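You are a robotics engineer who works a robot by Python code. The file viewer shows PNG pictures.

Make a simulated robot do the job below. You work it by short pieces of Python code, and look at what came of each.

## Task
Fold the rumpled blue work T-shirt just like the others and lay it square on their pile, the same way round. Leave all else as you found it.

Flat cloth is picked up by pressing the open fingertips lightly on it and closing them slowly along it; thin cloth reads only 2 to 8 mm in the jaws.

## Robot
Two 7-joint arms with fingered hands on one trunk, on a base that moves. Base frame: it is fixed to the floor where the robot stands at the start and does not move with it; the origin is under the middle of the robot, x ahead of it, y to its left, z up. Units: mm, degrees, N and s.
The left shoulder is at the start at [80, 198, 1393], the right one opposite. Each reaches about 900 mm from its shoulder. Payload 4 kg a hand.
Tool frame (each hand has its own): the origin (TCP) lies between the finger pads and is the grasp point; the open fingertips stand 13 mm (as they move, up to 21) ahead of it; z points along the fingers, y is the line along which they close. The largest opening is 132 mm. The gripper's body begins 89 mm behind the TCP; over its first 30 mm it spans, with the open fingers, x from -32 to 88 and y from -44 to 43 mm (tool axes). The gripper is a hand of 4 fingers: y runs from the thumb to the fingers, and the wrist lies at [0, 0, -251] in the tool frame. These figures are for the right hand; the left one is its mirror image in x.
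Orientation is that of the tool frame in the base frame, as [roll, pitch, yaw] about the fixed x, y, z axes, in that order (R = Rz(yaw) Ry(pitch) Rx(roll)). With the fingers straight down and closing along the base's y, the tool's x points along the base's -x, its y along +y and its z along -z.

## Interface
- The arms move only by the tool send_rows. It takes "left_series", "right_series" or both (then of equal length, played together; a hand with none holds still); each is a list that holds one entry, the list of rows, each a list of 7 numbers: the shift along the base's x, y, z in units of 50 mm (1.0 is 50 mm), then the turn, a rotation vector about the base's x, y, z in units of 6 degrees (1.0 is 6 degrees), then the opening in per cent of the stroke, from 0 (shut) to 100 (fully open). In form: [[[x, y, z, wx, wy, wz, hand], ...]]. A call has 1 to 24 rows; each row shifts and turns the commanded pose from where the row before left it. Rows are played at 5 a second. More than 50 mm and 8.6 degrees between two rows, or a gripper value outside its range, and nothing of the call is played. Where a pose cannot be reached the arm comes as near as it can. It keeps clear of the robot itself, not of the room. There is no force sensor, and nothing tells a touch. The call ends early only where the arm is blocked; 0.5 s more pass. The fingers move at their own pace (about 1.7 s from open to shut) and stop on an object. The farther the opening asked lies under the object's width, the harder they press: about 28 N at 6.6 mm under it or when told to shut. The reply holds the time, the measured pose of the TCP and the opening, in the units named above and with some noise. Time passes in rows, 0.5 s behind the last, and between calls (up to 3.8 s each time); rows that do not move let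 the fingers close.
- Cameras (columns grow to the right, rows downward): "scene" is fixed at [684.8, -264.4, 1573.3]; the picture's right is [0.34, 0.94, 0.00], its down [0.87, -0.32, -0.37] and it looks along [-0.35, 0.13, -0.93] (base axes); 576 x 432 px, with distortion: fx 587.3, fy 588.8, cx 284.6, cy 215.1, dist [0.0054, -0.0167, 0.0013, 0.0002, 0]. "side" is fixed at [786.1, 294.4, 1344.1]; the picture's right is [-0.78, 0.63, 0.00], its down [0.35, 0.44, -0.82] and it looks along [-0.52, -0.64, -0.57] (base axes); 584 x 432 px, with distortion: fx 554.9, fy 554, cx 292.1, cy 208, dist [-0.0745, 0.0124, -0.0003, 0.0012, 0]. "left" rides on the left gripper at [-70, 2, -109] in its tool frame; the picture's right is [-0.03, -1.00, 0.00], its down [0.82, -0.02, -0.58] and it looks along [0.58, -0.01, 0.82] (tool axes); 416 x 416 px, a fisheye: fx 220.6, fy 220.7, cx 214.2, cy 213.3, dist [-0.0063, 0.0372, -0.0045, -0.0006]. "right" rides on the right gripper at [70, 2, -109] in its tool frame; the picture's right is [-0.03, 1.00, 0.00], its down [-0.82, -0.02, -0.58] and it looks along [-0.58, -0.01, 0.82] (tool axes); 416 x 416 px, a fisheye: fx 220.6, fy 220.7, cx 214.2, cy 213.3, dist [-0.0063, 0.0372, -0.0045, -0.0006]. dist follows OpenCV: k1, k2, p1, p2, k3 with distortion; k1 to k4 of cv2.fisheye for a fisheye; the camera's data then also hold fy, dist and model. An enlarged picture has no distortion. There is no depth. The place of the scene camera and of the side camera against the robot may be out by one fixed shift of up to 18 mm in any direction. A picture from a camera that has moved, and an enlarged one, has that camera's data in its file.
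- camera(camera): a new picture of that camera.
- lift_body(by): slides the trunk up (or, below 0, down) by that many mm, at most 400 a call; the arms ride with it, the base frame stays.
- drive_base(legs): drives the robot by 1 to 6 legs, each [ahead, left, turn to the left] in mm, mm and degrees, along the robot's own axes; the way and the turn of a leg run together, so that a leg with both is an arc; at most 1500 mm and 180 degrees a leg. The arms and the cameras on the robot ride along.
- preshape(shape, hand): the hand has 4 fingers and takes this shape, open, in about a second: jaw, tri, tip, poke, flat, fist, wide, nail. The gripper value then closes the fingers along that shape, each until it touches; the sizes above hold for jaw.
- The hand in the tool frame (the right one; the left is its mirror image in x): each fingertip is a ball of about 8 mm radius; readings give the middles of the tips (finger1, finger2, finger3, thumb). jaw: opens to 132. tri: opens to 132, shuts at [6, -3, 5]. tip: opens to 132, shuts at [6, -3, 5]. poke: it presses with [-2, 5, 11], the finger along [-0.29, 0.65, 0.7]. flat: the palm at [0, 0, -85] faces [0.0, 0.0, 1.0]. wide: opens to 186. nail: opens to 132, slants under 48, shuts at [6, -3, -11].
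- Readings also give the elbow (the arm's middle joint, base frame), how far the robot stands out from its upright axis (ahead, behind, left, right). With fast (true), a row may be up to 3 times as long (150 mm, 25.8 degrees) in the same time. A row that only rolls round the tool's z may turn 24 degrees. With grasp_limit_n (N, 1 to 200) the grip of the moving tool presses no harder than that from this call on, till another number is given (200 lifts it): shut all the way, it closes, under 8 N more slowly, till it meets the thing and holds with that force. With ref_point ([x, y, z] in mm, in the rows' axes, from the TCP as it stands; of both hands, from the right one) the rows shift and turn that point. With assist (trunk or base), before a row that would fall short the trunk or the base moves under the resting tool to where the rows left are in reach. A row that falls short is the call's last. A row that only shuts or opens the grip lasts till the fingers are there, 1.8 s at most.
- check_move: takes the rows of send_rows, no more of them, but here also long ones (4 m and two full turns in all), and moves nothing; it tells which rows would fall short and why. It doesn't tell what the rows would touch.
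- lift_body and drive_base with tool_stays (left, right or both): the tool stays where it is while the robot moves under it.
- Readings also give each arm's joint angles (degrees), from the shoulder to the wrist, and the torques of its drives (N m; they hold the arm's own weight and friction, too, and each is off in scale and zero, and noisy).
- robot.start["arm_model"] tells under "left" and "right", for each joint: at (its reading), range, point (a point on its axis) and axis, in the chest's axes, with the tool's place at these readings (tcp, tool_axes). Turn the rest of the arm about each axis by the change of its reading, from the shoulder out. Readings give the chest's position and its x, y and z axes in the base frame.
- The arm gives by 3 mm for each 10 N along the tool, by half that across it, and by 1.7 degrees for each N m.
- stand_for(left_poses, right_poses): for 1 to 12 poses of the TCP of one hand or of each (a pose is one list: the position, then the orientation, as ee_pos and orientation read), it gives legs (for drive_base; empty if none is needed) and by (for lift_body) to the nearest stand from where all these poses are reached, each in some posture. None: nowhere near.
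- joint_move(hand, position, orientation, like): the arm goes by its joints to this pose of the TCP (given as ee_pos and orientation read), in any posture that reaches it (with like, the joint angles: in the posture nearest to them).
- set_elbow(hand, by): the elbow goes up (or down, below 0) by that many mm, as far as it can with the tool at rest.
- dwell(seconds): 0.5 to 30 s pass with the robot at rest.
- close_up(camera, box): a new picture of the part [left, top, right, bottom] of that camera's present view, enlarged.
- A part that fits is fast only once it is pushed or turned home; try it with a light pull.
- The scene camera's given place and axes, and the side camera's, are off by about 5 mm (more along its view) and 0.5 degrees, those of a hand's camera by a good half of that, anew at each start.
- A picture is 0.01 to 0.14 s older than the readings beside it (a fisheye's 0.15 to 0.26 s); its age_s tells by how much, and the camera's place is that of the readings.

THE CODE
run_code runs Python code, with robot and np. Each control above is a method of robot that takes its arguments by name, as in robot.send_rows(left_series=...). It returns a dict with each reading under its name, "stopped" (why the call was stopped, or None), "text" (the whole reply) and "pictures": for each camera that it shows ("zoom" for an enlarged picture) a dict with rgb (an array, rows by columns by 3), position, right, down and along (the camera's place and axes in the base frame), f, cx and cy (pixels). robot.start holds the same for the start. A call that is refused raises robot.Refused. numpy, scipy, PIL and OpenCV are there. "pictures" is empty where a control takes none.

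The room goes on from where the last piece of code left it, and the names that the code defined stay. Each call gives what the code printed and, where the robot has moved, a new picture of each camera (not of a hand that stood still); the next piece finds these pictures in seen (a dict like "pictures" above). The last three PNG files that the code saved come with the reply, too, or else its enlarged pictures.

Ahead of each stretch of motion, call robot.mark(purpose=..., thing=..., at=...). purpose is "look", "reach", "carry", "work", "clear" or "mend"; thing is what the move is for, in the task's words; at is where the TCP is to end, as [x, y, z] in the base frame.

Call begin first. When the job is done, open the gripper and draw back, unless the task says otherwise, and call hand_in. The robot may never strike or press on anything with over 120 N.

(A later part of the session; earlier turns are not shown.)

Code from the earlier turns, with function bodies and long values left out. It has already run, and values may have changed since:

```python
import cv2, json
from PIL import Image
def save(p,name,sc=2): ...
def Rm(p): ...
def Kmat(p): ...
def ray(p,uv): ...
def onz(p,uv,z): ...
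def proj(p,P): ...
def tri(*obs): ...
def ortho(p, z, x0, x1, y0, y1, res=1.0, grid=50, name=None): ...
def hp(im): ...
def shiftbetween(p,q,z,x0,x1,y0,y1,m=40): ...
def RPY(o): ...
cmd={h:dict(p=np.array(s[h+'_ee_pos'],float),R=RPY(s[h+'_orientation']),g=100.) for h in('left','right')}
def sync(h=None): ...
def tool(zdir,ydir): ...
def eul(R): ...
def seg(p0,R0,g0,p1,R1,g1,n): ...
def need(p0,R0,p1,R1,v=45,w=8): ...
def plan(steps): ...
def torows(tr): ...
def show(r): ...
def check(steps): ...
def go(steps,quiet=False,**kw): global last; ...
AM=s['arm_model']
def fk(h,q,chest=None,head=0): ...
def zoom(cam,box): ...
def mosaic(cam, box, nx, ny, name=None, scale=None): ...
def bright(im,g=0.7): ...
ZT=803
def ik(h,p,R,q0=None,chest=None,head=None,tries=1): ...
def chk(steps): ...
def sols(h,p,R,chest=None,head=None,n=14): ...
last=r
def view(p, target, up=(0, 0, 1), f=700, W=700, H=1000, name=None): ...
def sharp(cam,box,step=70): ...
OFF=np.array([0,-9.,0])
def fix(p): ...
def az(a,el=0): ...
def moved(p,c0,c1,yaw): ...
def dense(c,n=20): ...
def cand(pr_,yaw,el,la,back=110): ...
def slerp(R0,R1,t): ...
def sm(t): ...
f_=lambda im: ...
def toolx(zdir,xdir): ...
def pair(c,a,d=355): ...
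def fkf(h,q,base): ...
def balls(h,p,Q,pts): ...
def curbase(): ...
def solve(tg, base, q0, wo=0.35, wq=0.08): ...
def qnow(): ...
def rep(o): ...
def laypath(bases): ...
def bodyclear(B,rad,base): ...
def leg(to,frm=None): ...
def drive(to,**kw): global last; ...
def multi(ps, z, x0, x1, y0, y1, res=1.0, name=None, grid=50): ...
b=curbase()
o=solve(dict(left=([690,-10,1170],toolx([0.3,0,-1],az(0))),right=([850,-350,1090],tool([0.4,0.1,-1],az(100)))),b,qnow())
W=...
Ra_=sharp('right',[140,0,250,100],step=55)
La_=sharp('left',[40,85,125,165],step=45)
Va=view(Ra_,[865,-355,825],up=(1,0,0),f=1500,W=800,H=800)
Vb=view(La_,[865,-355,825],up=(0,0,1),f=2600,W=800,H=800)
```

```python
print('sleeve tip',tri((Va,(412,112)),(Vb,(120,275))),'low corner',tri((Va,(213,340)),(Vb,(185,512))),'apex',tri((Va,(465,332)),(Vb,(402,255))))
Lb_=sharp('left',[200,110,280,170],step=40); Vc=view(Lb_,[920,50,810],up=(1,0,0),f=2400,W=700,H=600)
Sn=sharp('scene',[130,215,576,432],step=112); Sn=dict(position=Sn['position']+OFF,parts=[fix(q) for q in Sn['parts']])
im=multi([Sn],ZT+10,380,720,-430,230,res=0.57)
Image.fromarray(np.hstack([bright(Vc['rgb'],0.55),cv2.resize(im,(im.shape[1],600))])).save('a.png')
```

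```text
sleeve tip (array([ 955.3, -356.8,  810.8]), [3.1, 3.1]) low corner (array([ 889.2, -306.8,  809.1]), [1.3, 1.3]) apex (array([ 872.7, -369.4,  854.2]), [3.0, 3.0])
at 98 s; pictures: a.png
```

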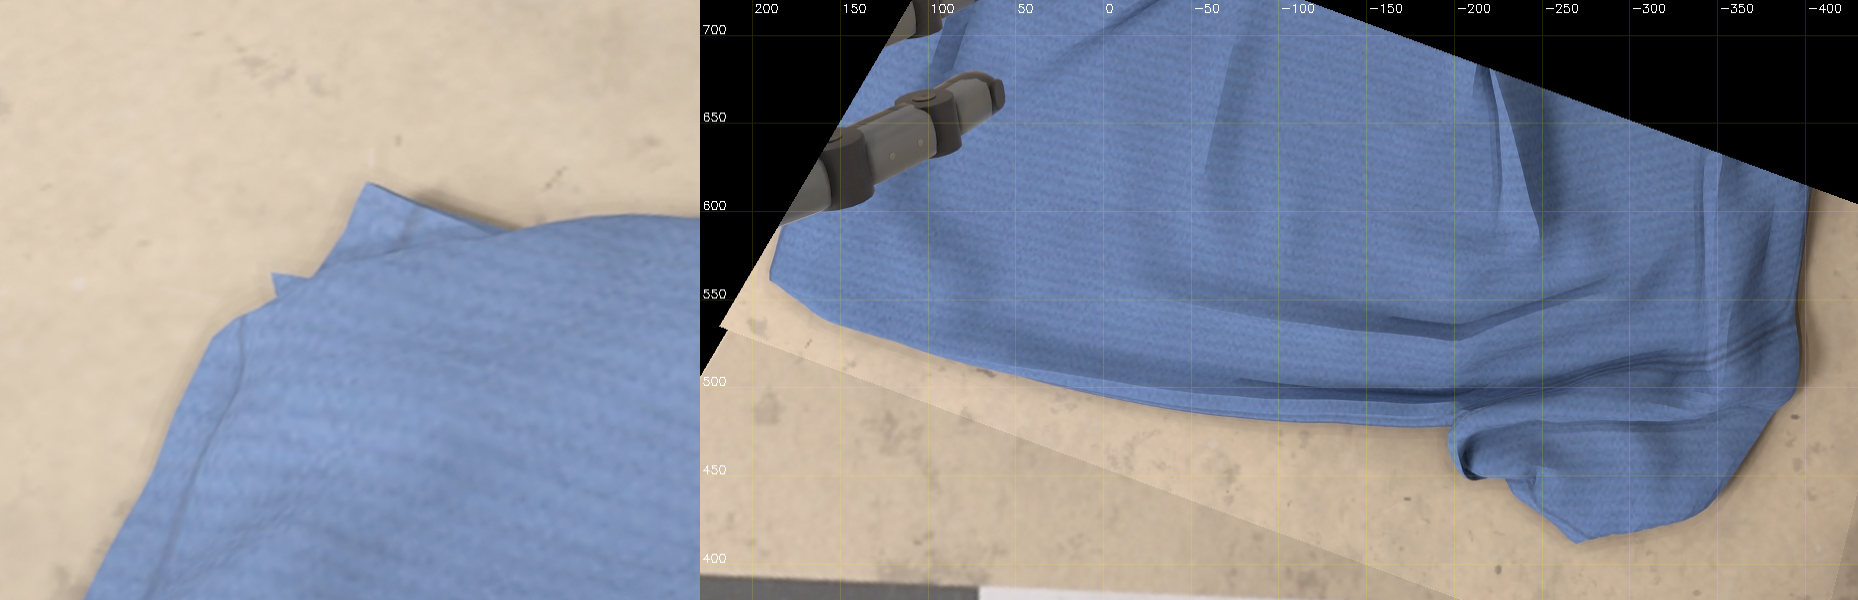

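```python
def RLd(t,yaw=-2.4): return toolx(az(yaw,-90+t),az(yaw,t))       # left, camera toward the robot, tilted forward by t
def RRd(t,yaw=-2.4): return toolx(az(yaw,-90+t),-az(yaw,t))      # right, camera toward the robot
for b in ([250,-100,-2.4,1392],[300,-100,-2.4,1392],[300,-100,-2.4,1300]):
    print(b); q=qnow()
    for l,r_ in [(([930,55,820],RLd(10),1),([935,-355,820],RRd(10),1)),(([950,190,830],RLd(15),1),([1055,-250,830],RRd(25),1))]:
        o=solve(dict(left=l,right=r_),b,q); rep(o); q={h:o[h]['q'] for h in AM}
print(leg([300,-100,-2.4]))
```

```text
[250, -100, -2.4, 1392]
  l e0 d1 z[0.19, -0.01, -0.98] q[-2, 38, 14, 21, 20, -74, -68] | r e1 d7 z[0.24, -0.11, -0.96] q[1, 51, -9, 32, 155, 70, 73] gap 246
  l e0 d1 z[0.28, -0.0, -0.96] q[12, 41, 11, 23, 22, -69, -84] | r e25 d26 z[0.78, 0.01, -0.63] q[-7, 53, -12, 18, 154, 10, 116] gap 273
[300, -100, -2.4, 1392]
  l e0 d0 z[0.17, -0.01, -0.99] q[-2, 17, 34, 29, 24, -83, -64] | r e0 d2 z[0.17, -0.05, -0.98] q[3, 36, -3, 51, 152, 88, 62] gap 260
  l e0 d0 z[0.26, -0.01, -0.97] q[13, 19, 32, 31, 26, -79, -82] | r e1 d11 z[0.57, -0.08, -0.82] q[-10, 56, -12, 20, 153, 35, 104] gap 269
[300, -100, -2.4, 1300]
  l e0 d0 z[0.17, -0.01, -0.99] q[-2, 10, 50, 34, 31, -102, -56] | r e0 d0 z[0.18, -0.01, -0.98] q[4, 28, 10, 62, 145, 111, 50] gap 270
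  l e0 d0 z[0.26, -0.01, -0.97] q[13, 12, 47, 37, 33, -97, -74] | r e0 d2 z[0.43, -0.06, -0.9] q[-9, 49, -5, 44, 152, 76, 79] gap 269
[224.7, 213.9, -34.0]
at 98 s; pictures: none, as the robot has not moved
```

```python
def lift(by,**kw):
    global last
    r=robot.lift_body(by=by,**kw); last=r; sync(); return r
robot.mark(purpose='reach',thing="T-shirt's far sleeve and hem corner",at=[935,-355,900])
r=drive([290,-100,-2.4]); r=lift(-90)
W=[dict(left=([930,52,900],RLd(10),60),right=([930,-355,900],RRd(10),70))]
if chk(W):
    r=go(W)
    La_=sharp('left',[130,40,300,210],step=170); Ra_=sharp('right',[110,20,320,210],step=210)
    Image.fromarray(np.hstack([multi([La_],ZT+6,850,1030,-50,150,res=0.28,grid=20),multi([Ra_],ZT+10,850,1030,-450,-250,res=0.28,grid=20)])).save('a.png')
```

```text
left [945.3, -111.0, 1170.6] [-179.2, -20.3, -33.3] w 131.4 q [-16.0, 23.4, 67.5, 31.2, 50.0, -127.6, -58.0] elb [602.3, 19.9, 1275.8]
right [889.6, -483.5, 1090.7] [176.9, 27.4, 155.1] w 131.4 q [17.5, 15.4, 28.7, 88.7, 131.9, 132.9, 46.0] elb [540.7, -366.4, 1134.2]
base [290.0, -100.3, -2.0] chest [296.6, -101.8, 1392.0] t 100.4 stopped None
6 rows: every row is in reach
left [929.1, 52.9, 899.7] [179.8, -9.9, -2.3] w 78.2 q [-2.2, 10.9, 58.8, 33.5, 37.4, -114.0, -50.5] elb [577.8, 78.9, 1114.6]
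right [930.8, -355.3, 899.6] [179.9, 10.2, 177.3] w 87.7 q [3.7, 28.4, 17.8, 66.3, 134.8, 128.2, 41.3] elb [588.1, -323.1, 1063.9]
base [289.9, -100.3, -2.0] chest [294.8, -100.6, 1302.1] t 104.4 stopped None
at 104 s; pictures: scene, right, left, side, a.png
```

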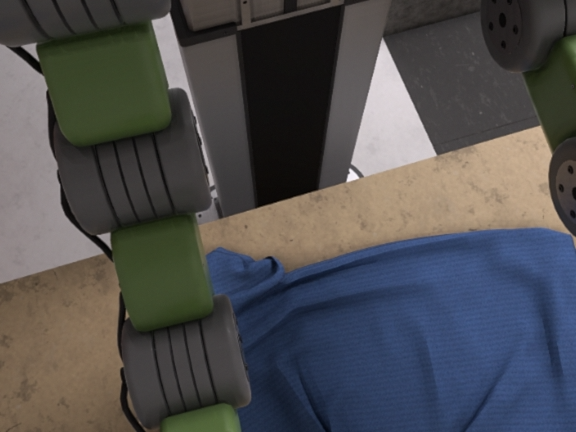

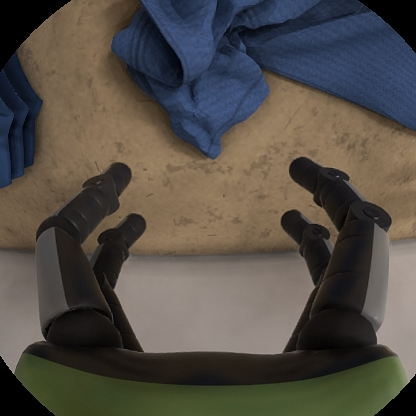

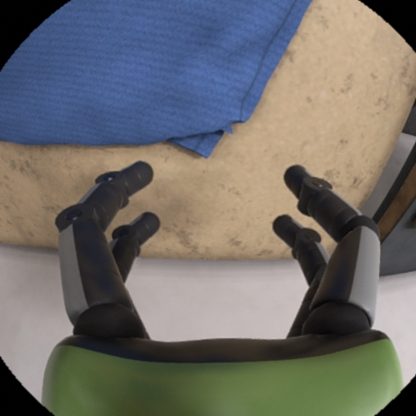

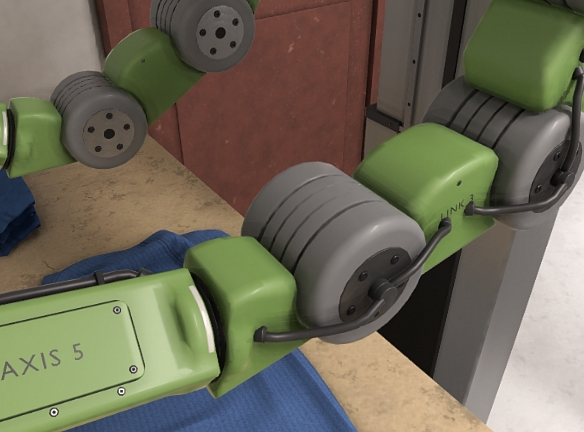

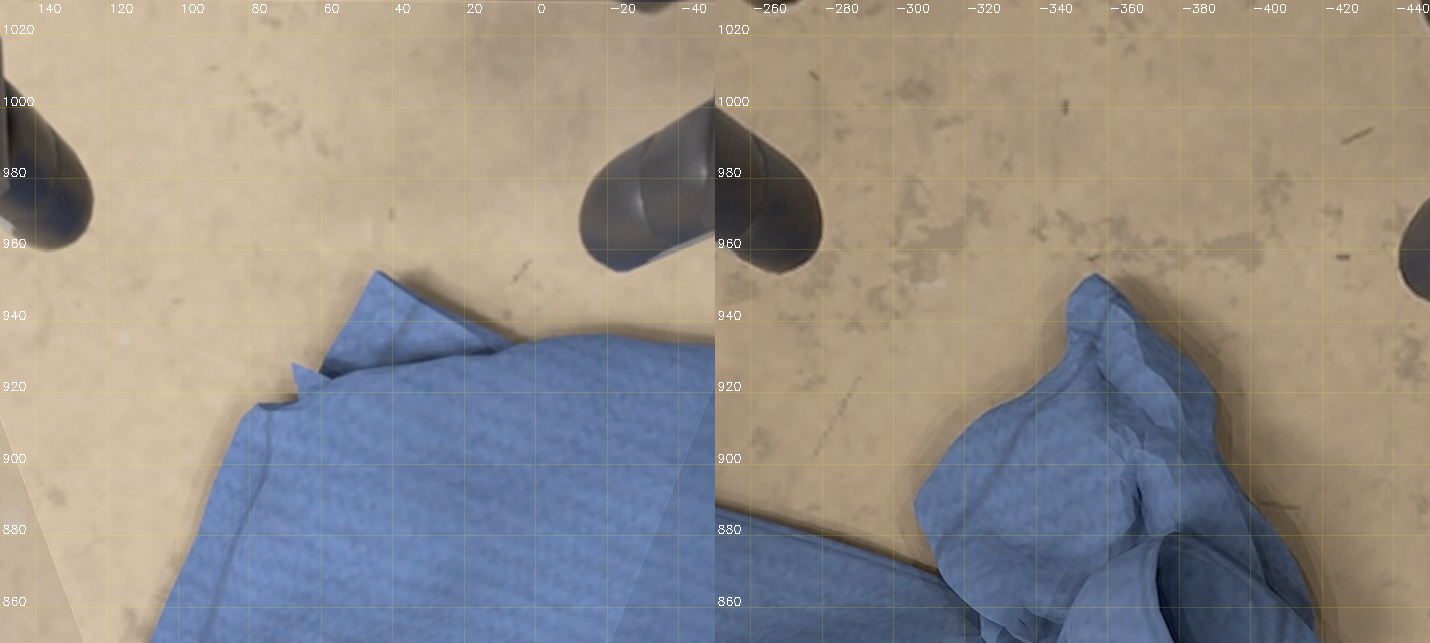

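```python
print(last['left_fingertips'],last['right_fingertips'])
robot.mark(purpose='reach',thing="T-shirt's far sleeve and hem corner",at=[942,-363,818])
r=go([dict(left=([953,43,845],RLd(10,8),36),right=([941,-363,845],RRd(10),46),n=3),dict(left=([953,43,819],None,36),right=([941,-363,819],None,46),v=10)])
print(r['left_fingertips'],r['right_fingertips'])
```

```text
[[-17.6, 46.4, 5.3], [18.1, 46.6, 5.4], [17.8, -47.4, 5.0], [-18.3, -46.3, 4.7]] [[17.0, 53.9, 6.1], [-17.1, 54.1, 4.8], [-18.1, -54.0, 5.4], [18.7, -54.0, 5.3]]
left [953.6, 43.9, 818.2] [-180.0, -9.8, 8.3] w 47.3 q [-3.9, 21.2, 41.7, 27.4, 26.9, -96.7, -46.2] elb [606.7, 70.1, 1101.6]
right [941.3, -362.6, 819.2] [179.8, 10.2, 177.3] w 60.0 q [4.4, 32.5, 7.5, 58.9, 146.4, 107.7, 51.9] elb [589.2, -327.1, 1055.9]
base [289.9, -100.3, -2.0] chest [294.7, -100.7, 1302.1] t 106.3 stopped None
[[-17.7, 30.5, 4.6], [17.8, 31.7, 5.6], [19.0, -31.6, 4.2], [-17.6, -31.8, 4.8]] [[17.7, 37.1, 4.8], [-17.5, 38.4, 5.9], [-18.5, -37.3, 4.6], [18.2, -37.0, 5.0]]
at 106 s; pictures: scene, right, left, side
```

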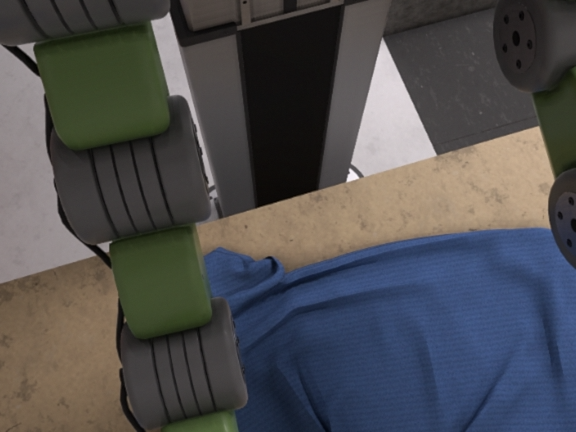

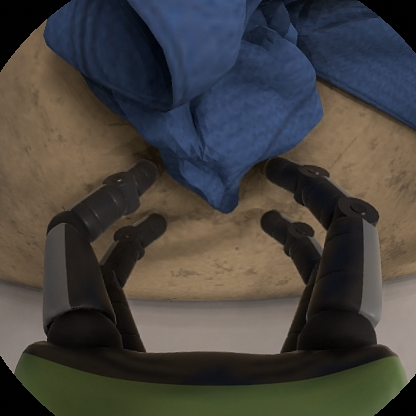

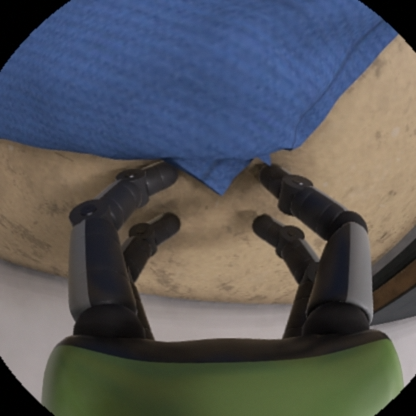

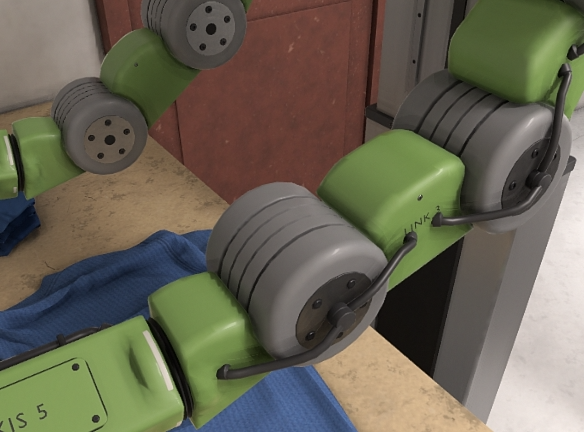

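```python
r=go([dict(left=([952,43,816],None,36),right=([940,-363,816],None,46),n=2)])
print(r['left_fingertips'],r['right_fingertips'],r['left_joint torques'],r['right_joint torques'])
r=go([dict(left=(None,None,0),right=(None,None,0),n=8),dict(left=(None,None,0),right=(None,None,0),n=1)])
print(r['left_fingertips'],r['right_fingertips'])
```

```text
left [953.1, 43.3, 818.5] [179.8, -9.9, 8.4] w 47.8 q [-3.8, 21.4, 41.5, 27.3, 27.0, -96.3, -46.4] elb [606.7, 70.1, 1101.6]
right [941.2, -362.7, 818.7] [179.7, 10.2, 177.2] w 60.4 q [4.5, 32.6, 7.3, 58.8, 146.8, 107.3, 52.1] elb [589.2, -327.1, 1055.9]
base [289.9, -100.3, -2.0] chest [295.5, -101.0, 1303.4] t 107.2 stopped None
[[-17.7, 30.5, 4.6], [17.8, 31.7, 5.6], [19.0, -31.6, 4.2], [-17.6, -31.6, 5.9]] [[17.8, 39.2, 5.9], [-17.5, 38.4, 5.9], [-18.5, -37.3, 4.6], [18.2, -37.0, 5.0]] [0.65, 19.08, 16.76, 3.66, -0.19, -0.15, -0.13] [0.52, 14.34, 9.61, 4.79, -0.27, 0.14, -0.02]
left [951.8, 43.3, 815.3] [180.0, -9.8, 8.3] w 11.0 q [-3.9, 21.3, 41.4, 27.3, 26.7, -96.3, -46.4] elb [604.7, 71.4, 1100.0]
right [940.0, -362.7, 816.8] [-180.0, 10.1, 177.4] w 8.3 q [4.4, 32.7, 7.3, 58.7, 146.5, 107.2, 52.0] elb [590.4, -327.3, 1056.2]
base [289.9, -100.3, -2.0] chest [295.8, -101.1, 1303.3] t 114.0 stopped None
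[[-18.6, 6.1, 1.4], [17.7, 5.0, 1.3], [17.9, -4.8, 0.6], [-17.7, -8.6, 2.9]] [[18.1, 7.7, 2.7], [-18.5, 6.1, 1.8], [-18.3, -5.2, 2.2], [18.3, -8.8, 3.5]]
at 114 s; pictures: scene, right, left, side
```

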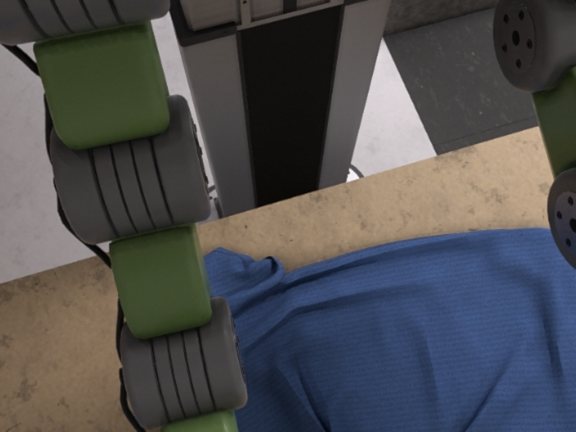

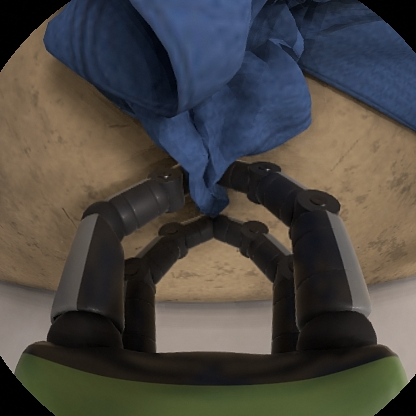

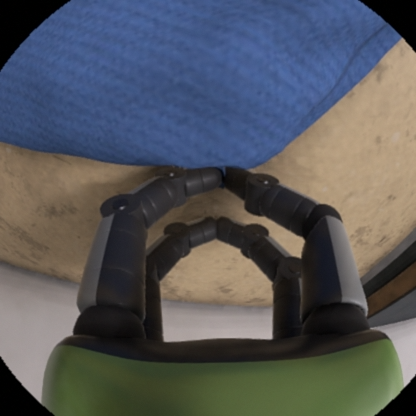

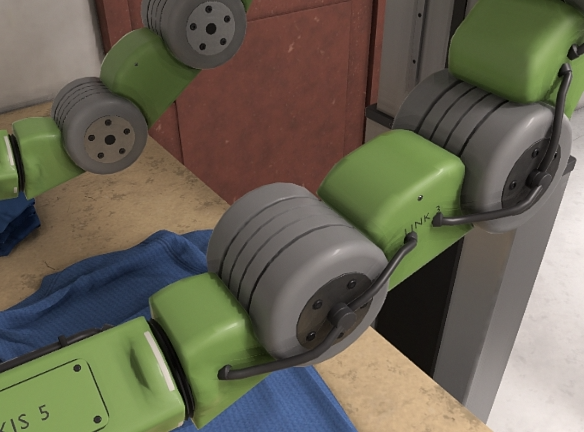

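```python
robot.mark(purpose='work',thing='T-shirt: pull the far side straight',at=[1050,-255,830])
r=go([dict(left=([950,55,890],None,0),right=([955,-355,890],RRd(14),0),v=25)])
```

```text
left [951.4, 56.6, 889.1] [180.0, -9.9, 8.3] w 6.7 q [-2.6, 17.5, 53.6, 28.5, 33.0, -109.2, -42.1] elb [597.2, 77.2, 1122.3]
right [955.7, -354.5, 888.0] [-179.8, 13.7, 177.8] w 6.5 q [3.4, 31.3, 14.0, 64.3, 141.2, 117.6, 47.3] elb [596.9, -321.1, 1068.7]
base [289.9, -100.3, -2.0] chest [294.6, -101.9, 1303.2] t 115.3 stopped None
at 115 s; pictures: scene, right, left, side
```

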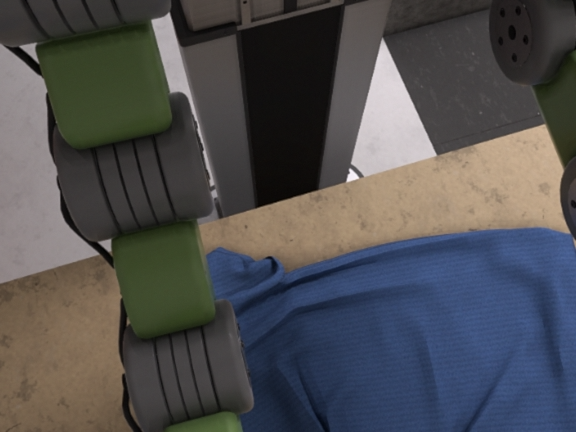

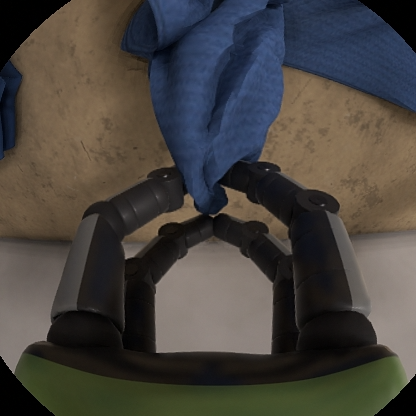

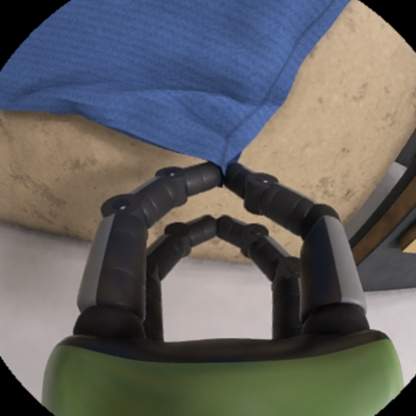

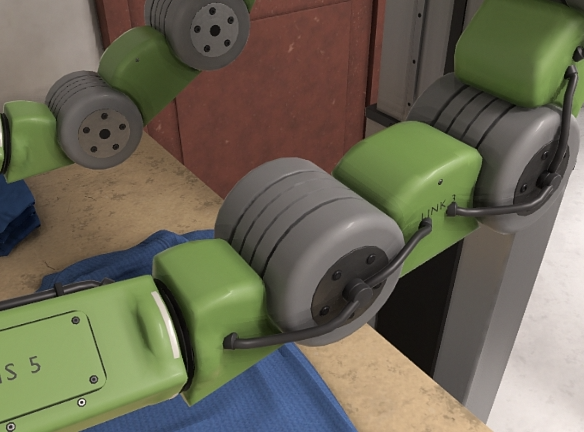

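```python
W=[dict(left=([955,185,1010],RLd(15,5),0),right=([1010,-345,1010],RRd(25),0),v=28)]
if chk(W):
    r=go(W)
    Ra_=sharp('right',[60,0,416,230],step=120); La_=sharp('left',[0,0,330,230],step=165)
    Va=view(Ra_,[850,-270,880],up=(1,0,0),f=450,W=800,H=600); Vb=view(La_,[850,-50,880],up=(1,0,0),f=450,W=800,H=600)
    Image.fromarray(bright(np.hstack([Vb['rgb'],Va['rgb']]),0.6)).save('a.png')
```

```text
7 rows: every row is in reach
left [955.3, 186.8, 1008.0] [-179.7, -14.9, 5.3] w 4.6 q [11.6, 18.0, 66.2, 29.8, 43.3, -122.6, -51.6] elb [599.0, 130.8, 1162.0]
right [1009.5, -344.2, 1009.5] [-180.0, 25.1, 177.7] w 6.5 q [2.1, 36.9, 19.3, 66.4, 139.8, 120.3, 47.3] elb [625.0, -319.5, 1104.2]
base [289.9, -100.3, -2.0] chest [295.0, -101.4, 1303.2] t 118.3 stopped None
at 119 s; pictures: scene, right, left, side, a.png
```

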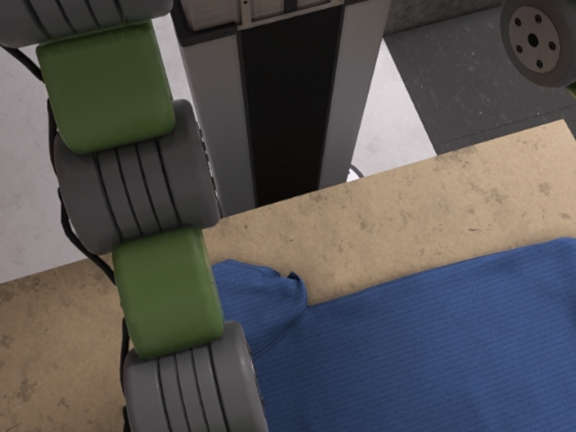

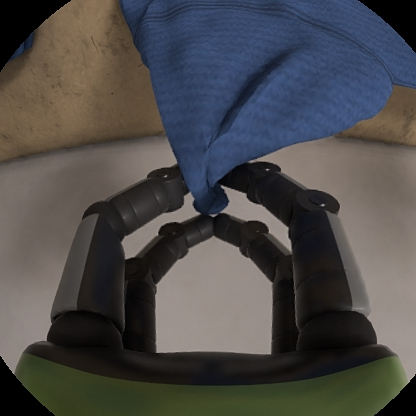

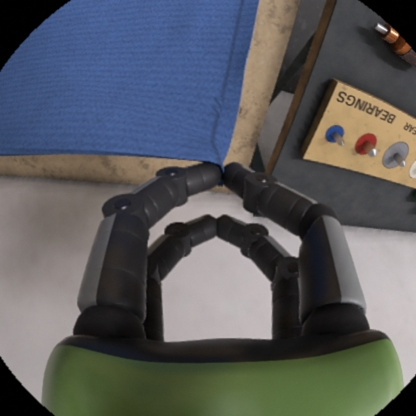

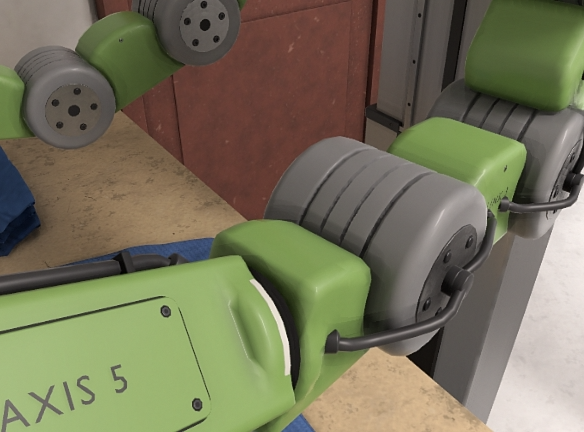

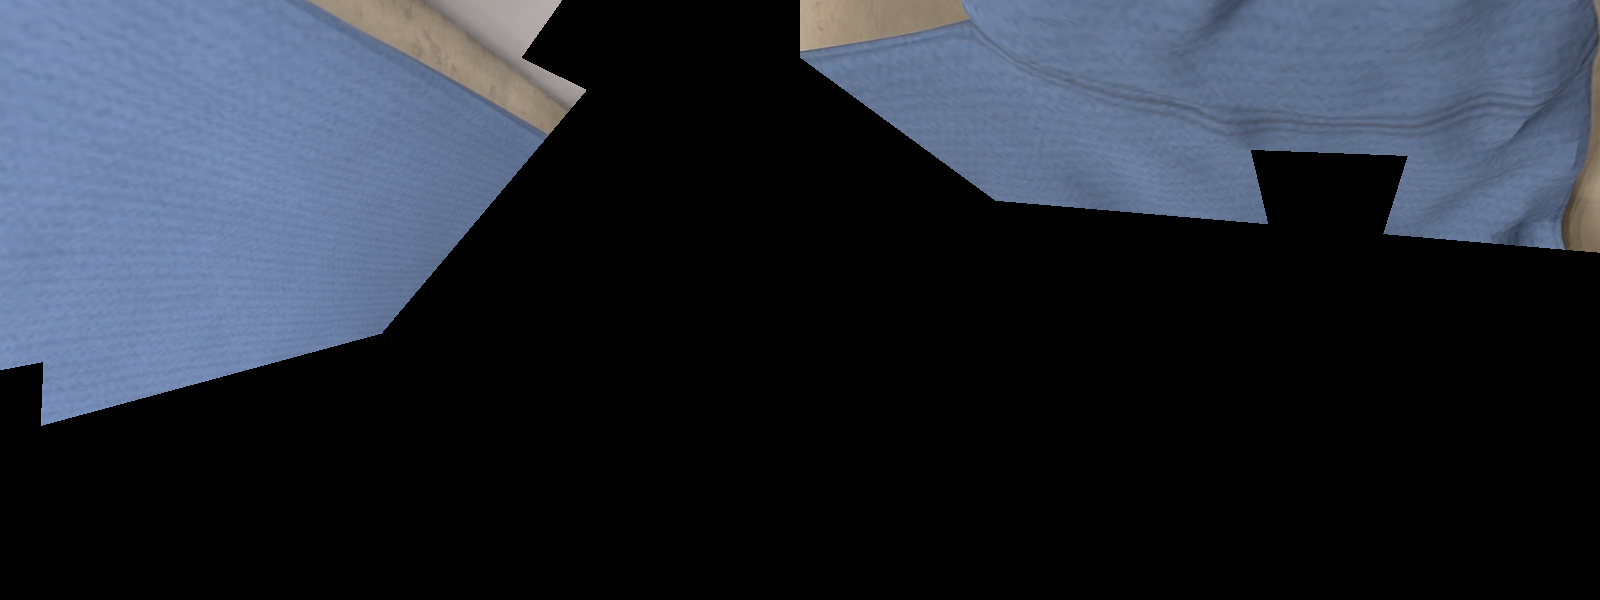

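```python
def fixs(S): return dict(position=np.array(S['position'])+OFF,parts=[fix(q) for q in S['parts']])
Sn=fixs(sharp('scene',[200,215,576,432],step=125))
multi([Sn,fix(seen['side'])],ZT+4,400,850,-450,270,res=0.65,name='a.png');
```

```text
at 119 s; pictures: a.png
```

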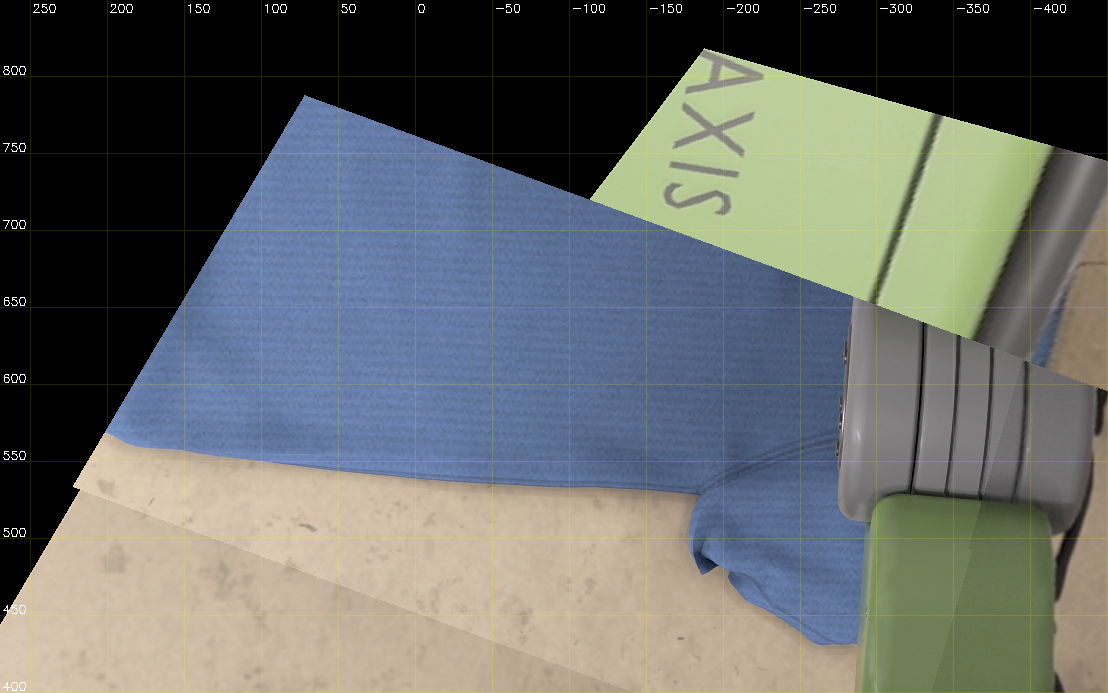

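```python
def tcp(h,pinch,R): return np.array(pinch,float)-R.apply([18 if h=='right' else -18,0,3])
def H(h,pinch,R,g=0): return (tcp(h,pinch,R),R,g)
robot.mark(purpose='work',thing='T-shirt: fold the far side in',at=[690,-290,830])
W=[dict(left=H('left',[940,188,905],RLd(5,0)),right=H('right',[915,-300,1030],RRd(-8)),v=22,w=6)]
if chk(W):
    r=go(W)
    Ra_=sharp('right',[40,0,416,200],step=125); La_=sharp('left',[0,0,330,230],step=165)
    multi([Ra_],ZT+4,600,1100,-520,0,res=0.65,name='a.png')
```

```text
6 rows: every row is in reach
left [957.6, 188.5, 909.1] [179.9, -4.9, -0.1] w 4.6 q [11.9, 30.1, 43.8, 25.6, 39.6, -115.9, -61.1] elb [632.1, 137.2, 1146.2]
right [934.0, -301.0, 1029.5] [179.8, -8.0, 177.6] w 5.3 q [-1.9, 50.3, 35.2, 22.6, 112.7, 157.0, 24.6] elb [660.5, -302.9, 1221.0]
base [289.9, -100.3, -2.0] chest [296.3, -99.9, 1304.5] t 120.8 stopped None
at 121 s; pictures: scene, right, left, side, a.png
```

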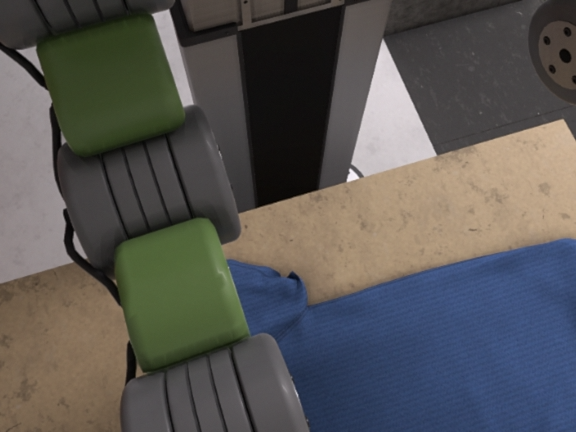

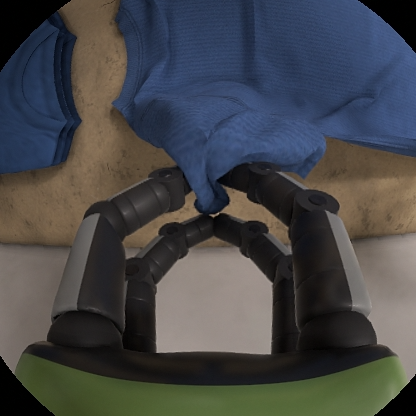

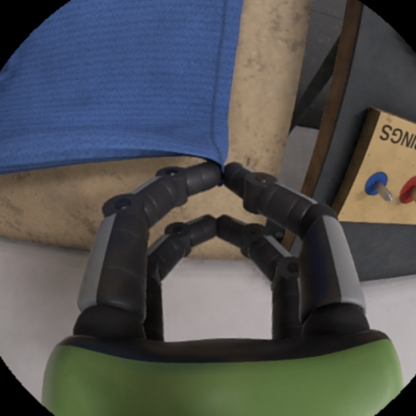

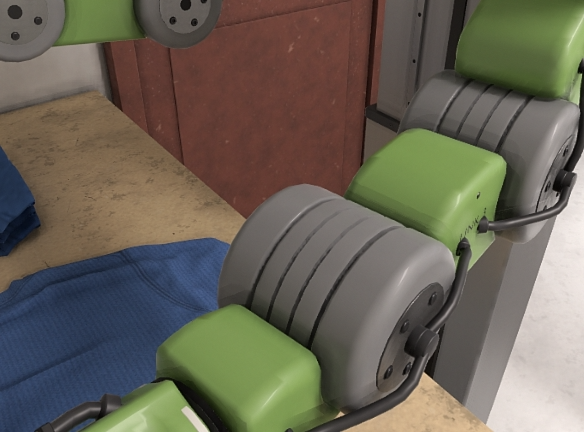

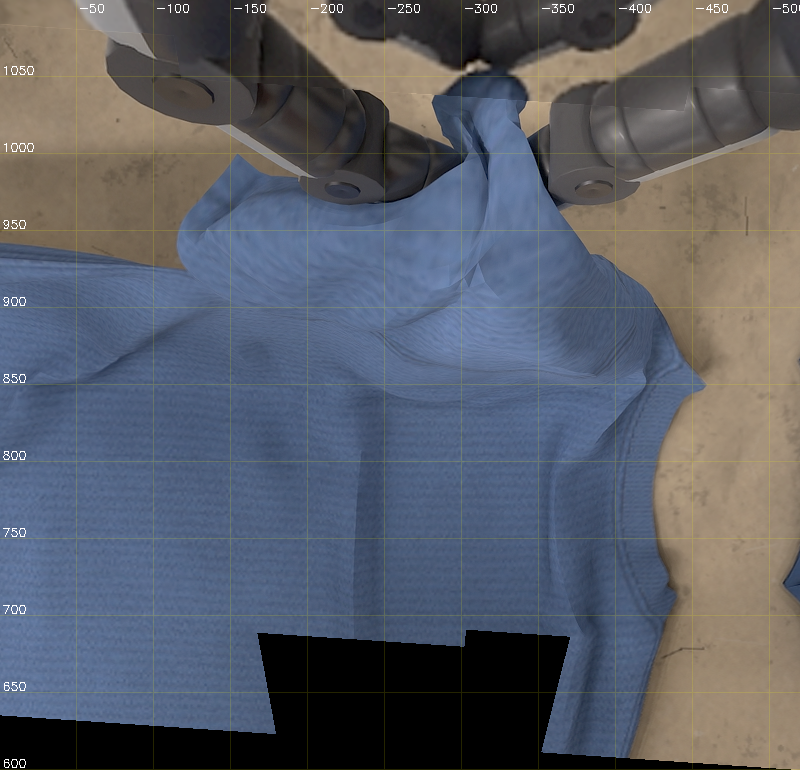

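```python
W=[dict(left=H('left',[895,188,872],RLd(12,0)),right=H('right',[805,-300,945],RRd(5)),v=24),
   dict(left=H('left',[862,188,840],RLd(20,0)),right=H('right',[700,-300,850],RRd(15)),v=24)]
if chk(W):
    r=go(W)
    Ra_=sharp('right',[60,100,416,330],step=125); La_=sharp('left',[0,60,330,330],step=165)
    Image.fromarray(np.hstack([multi([La_],ZT+8,700,1050,-150,280,res=0.6),multi([Ra_],ZT+8,700,1050,-520,0,res=0.6)])).save('a.png')
```

```text
12 rows: every row is in reach
left [878.0, 188.8, 848.4] [179.7, -19.9, 0.1] w 4.4 q [15.2, -10.1, 57.1, 56.3, 35.9, -100.9, -71.5] elb [490.9, 118.2, 1050.9]
right [717.3, -301.7, 857.1] [-180.0, 14.7, 177.4] w 4.2 q [-2.5, -27.0, 40.2, 102.8, 134.6, 126.4, 48.1] elb [359.3, -303.2, 1000.4]
base [289.9, -100.3, -2.0] chest [294.1, -101.4, 1305.7] t 124.4 stopped None
at 125 s; pictures: scene, right, left, side, a.png
```

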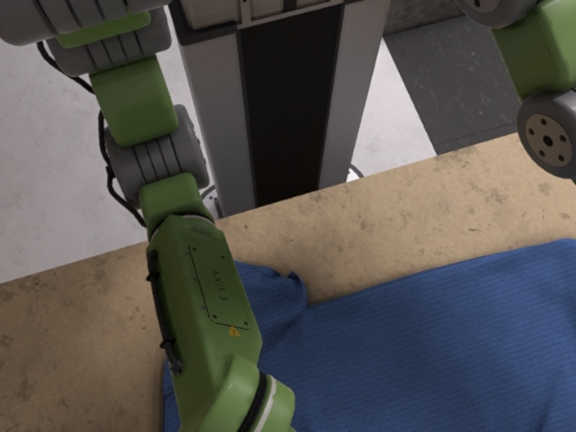

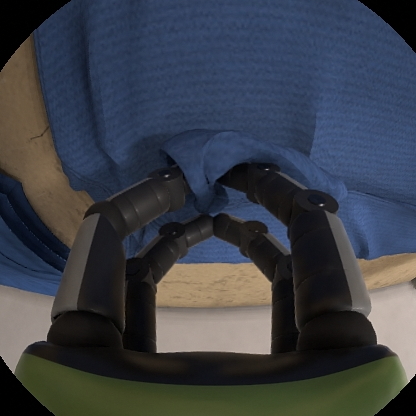

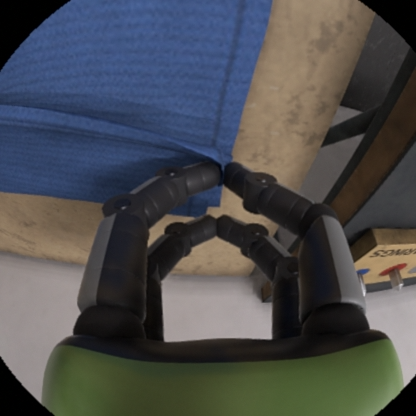

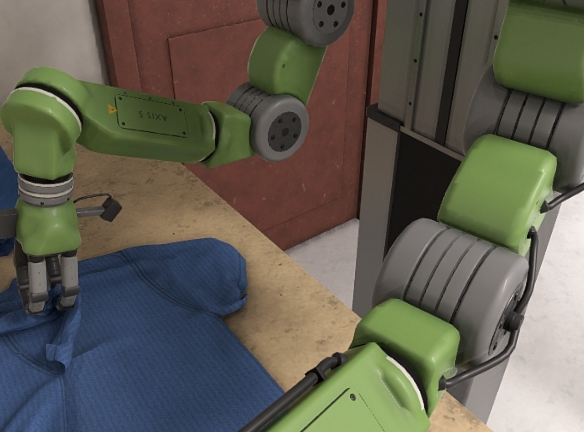

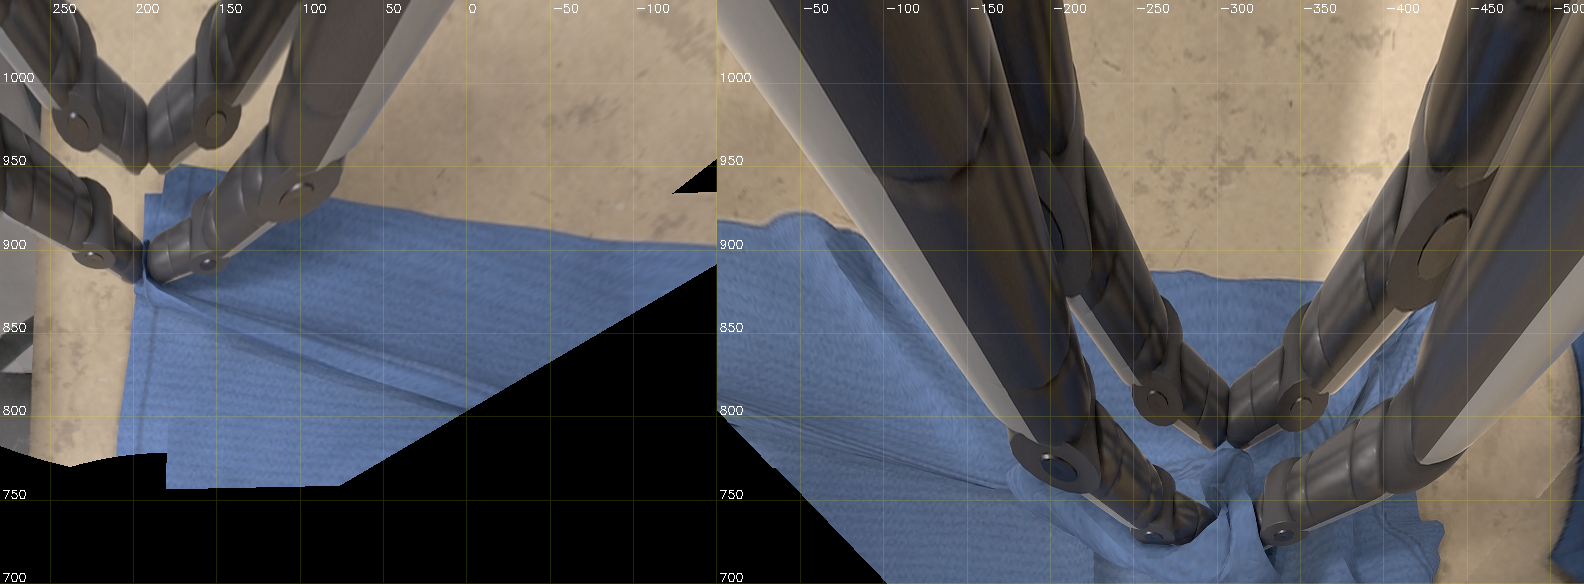

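```python
Sd=fixs(sharp('side',[0,225,330,432],step=110))
multi([Sd],ZT+6,380,830,-460,0,res=0.55,name='a.png');
```

```text
at 125 s; pictures: a.png
```

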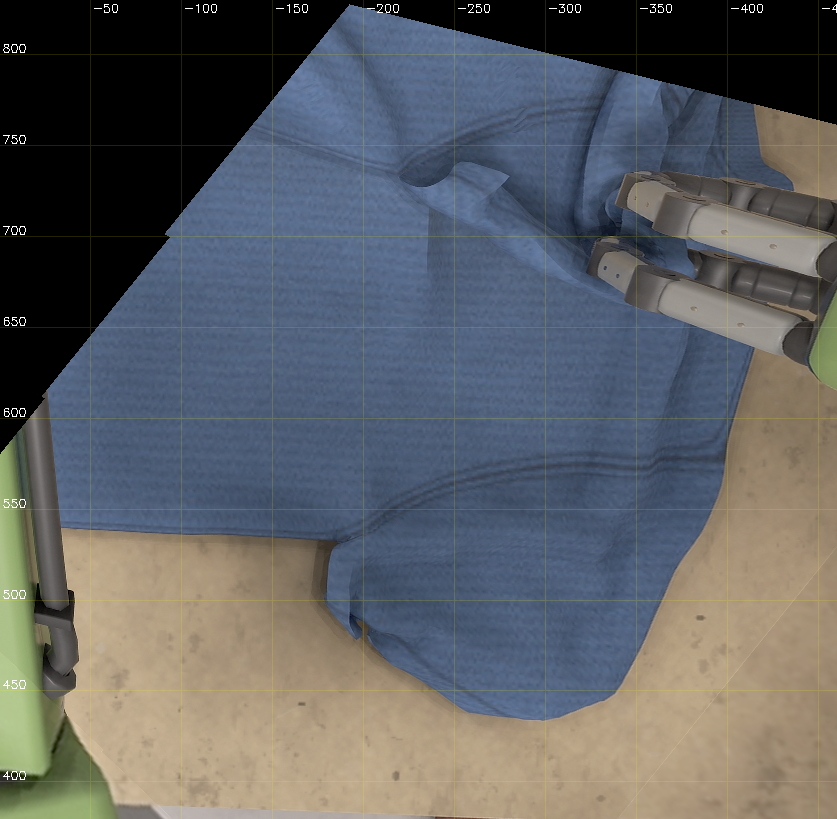

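```python
robot.mark(purpose='mend',thing='T-shirt: reset the far fold line',at=[715,-315,835])
W=[dict(left=H('left',[925,188,890],RLd(20,0)),right=H('right',[880,-310,990],RRd(25)),v=35),
   dict(left=H('left',[965,188,880],RLd(20,0)),right=H('right',[1005,-315,975],RRd(32)),v=30),
   dict(left=H('left',[995,188,850],RLd(20,0)),right=H('right',[1060,-315,880],RRd(35)),v=26),
   dict(left=H('left',[960,188,862],RLd(20,0)),right=H('right',[960,-315,905],RRd(35)),v=24)]
if chk(W):
    r=go(W)
    Ra_=sharp('right',[40,0,416,260],step=190); La_=sharp('left',[0,0,330,260],step=165)
    Image.fromarray(np.hstack([multi([La_],ZT+8,750,1100,-150,280,res=0.6),multi([Ra_],ZT+8,750,1100,-520,0,res=0.6)])).save('a.png')
```

```text
22 rows: every row is in reach
left [975.7, 189.3, 870.2] [179.7, -19.9, 0.1] w 4.4 q [12.8, 16.2, 45.0, 38.2, 32.7, -95.4, -71.8] elb [586.4, 131.4, 1092.7]
right [973.0, -315.4, 917.8] [-179.8, 34.8, 177.8] w 3.2 q [-1.0, 12.9, 25.3, 76.3, 150.5, 95.1, 62.4] elb [535.1, -304.3, 1030.3]
base [289.9, -100.3, -2.0] chest [295.6, -100.8, 1303.8] t 130.1 stopped None
at 130 s; pictures: scene, right, left, side, a.png
```

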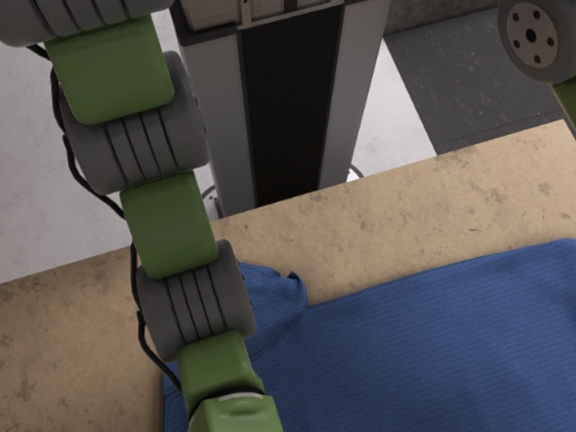

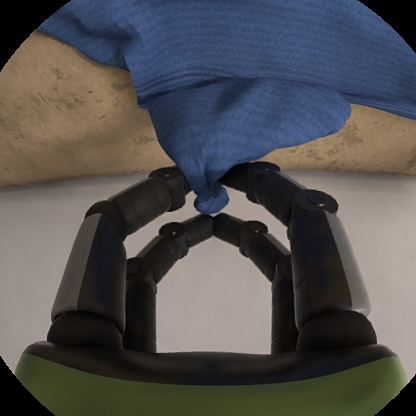

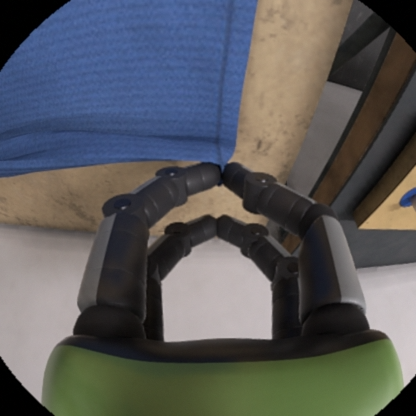

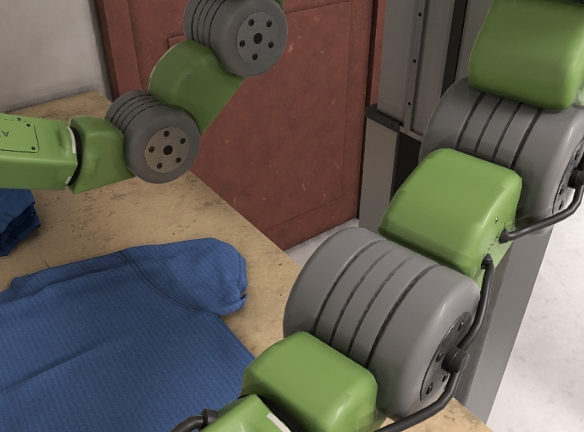

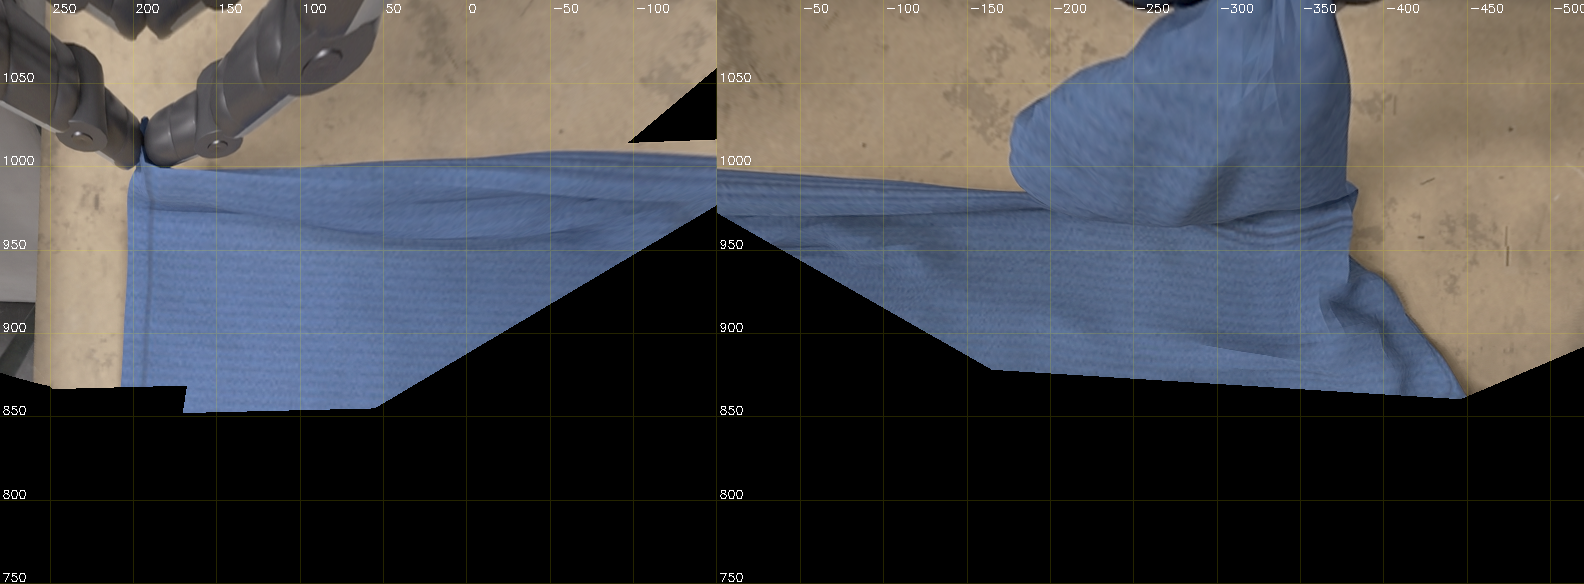

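```python
robot.mark(purpose='work',thing='T-shirt: fold the far side in',at=[715,-315,835])
W=[dict(left=H('left',[920,190,862],RLd(20,0)),right=H('right',[870,-315,895],RRd(32)),v=22),
   dict(left=H('left',[880,192,845],RLd(20,0)),right=H('right',[770,-315,865],RRd(22)),v=22)]
if chk(W):
    r=go(W)
    Ra_=sharp('right',[60,60,416,330],step=180); La_=sharp('left',[0,60,330,330],step=165)
    Image.fromarray(np.hstack([multi([La_],ZT+14,750,1050,-150,280,res=0.6),multi([Ra_],ZT+14,750,1050,-520,0,res=0.6)])).save('a.png')
```

```text
10 rows: every row is in reach
left [894.6, 192.7, 853.0] [179.7, -19.9, 0.1] w 4.4 q [15.2, -5.9, 56.3, 52.4, 35.6, -100.3, -71.8] elb [508.7, 125.4, 1058.8]
right [786.5, -315.0, 875.0] [179.8, 21.9, 177.6] w 3.2 q [-0.2, -16.8, 35.7, 99.2, 140.0, 118.4, 50.5] elb [404.9, -303.4, 997.2]
base [289.9, -100.3, -2.0] chest [293.5, -99.3, 1305.5] t 133.4 stopped None
at 134 s; pictures: scene, right, left, side, a.png
```

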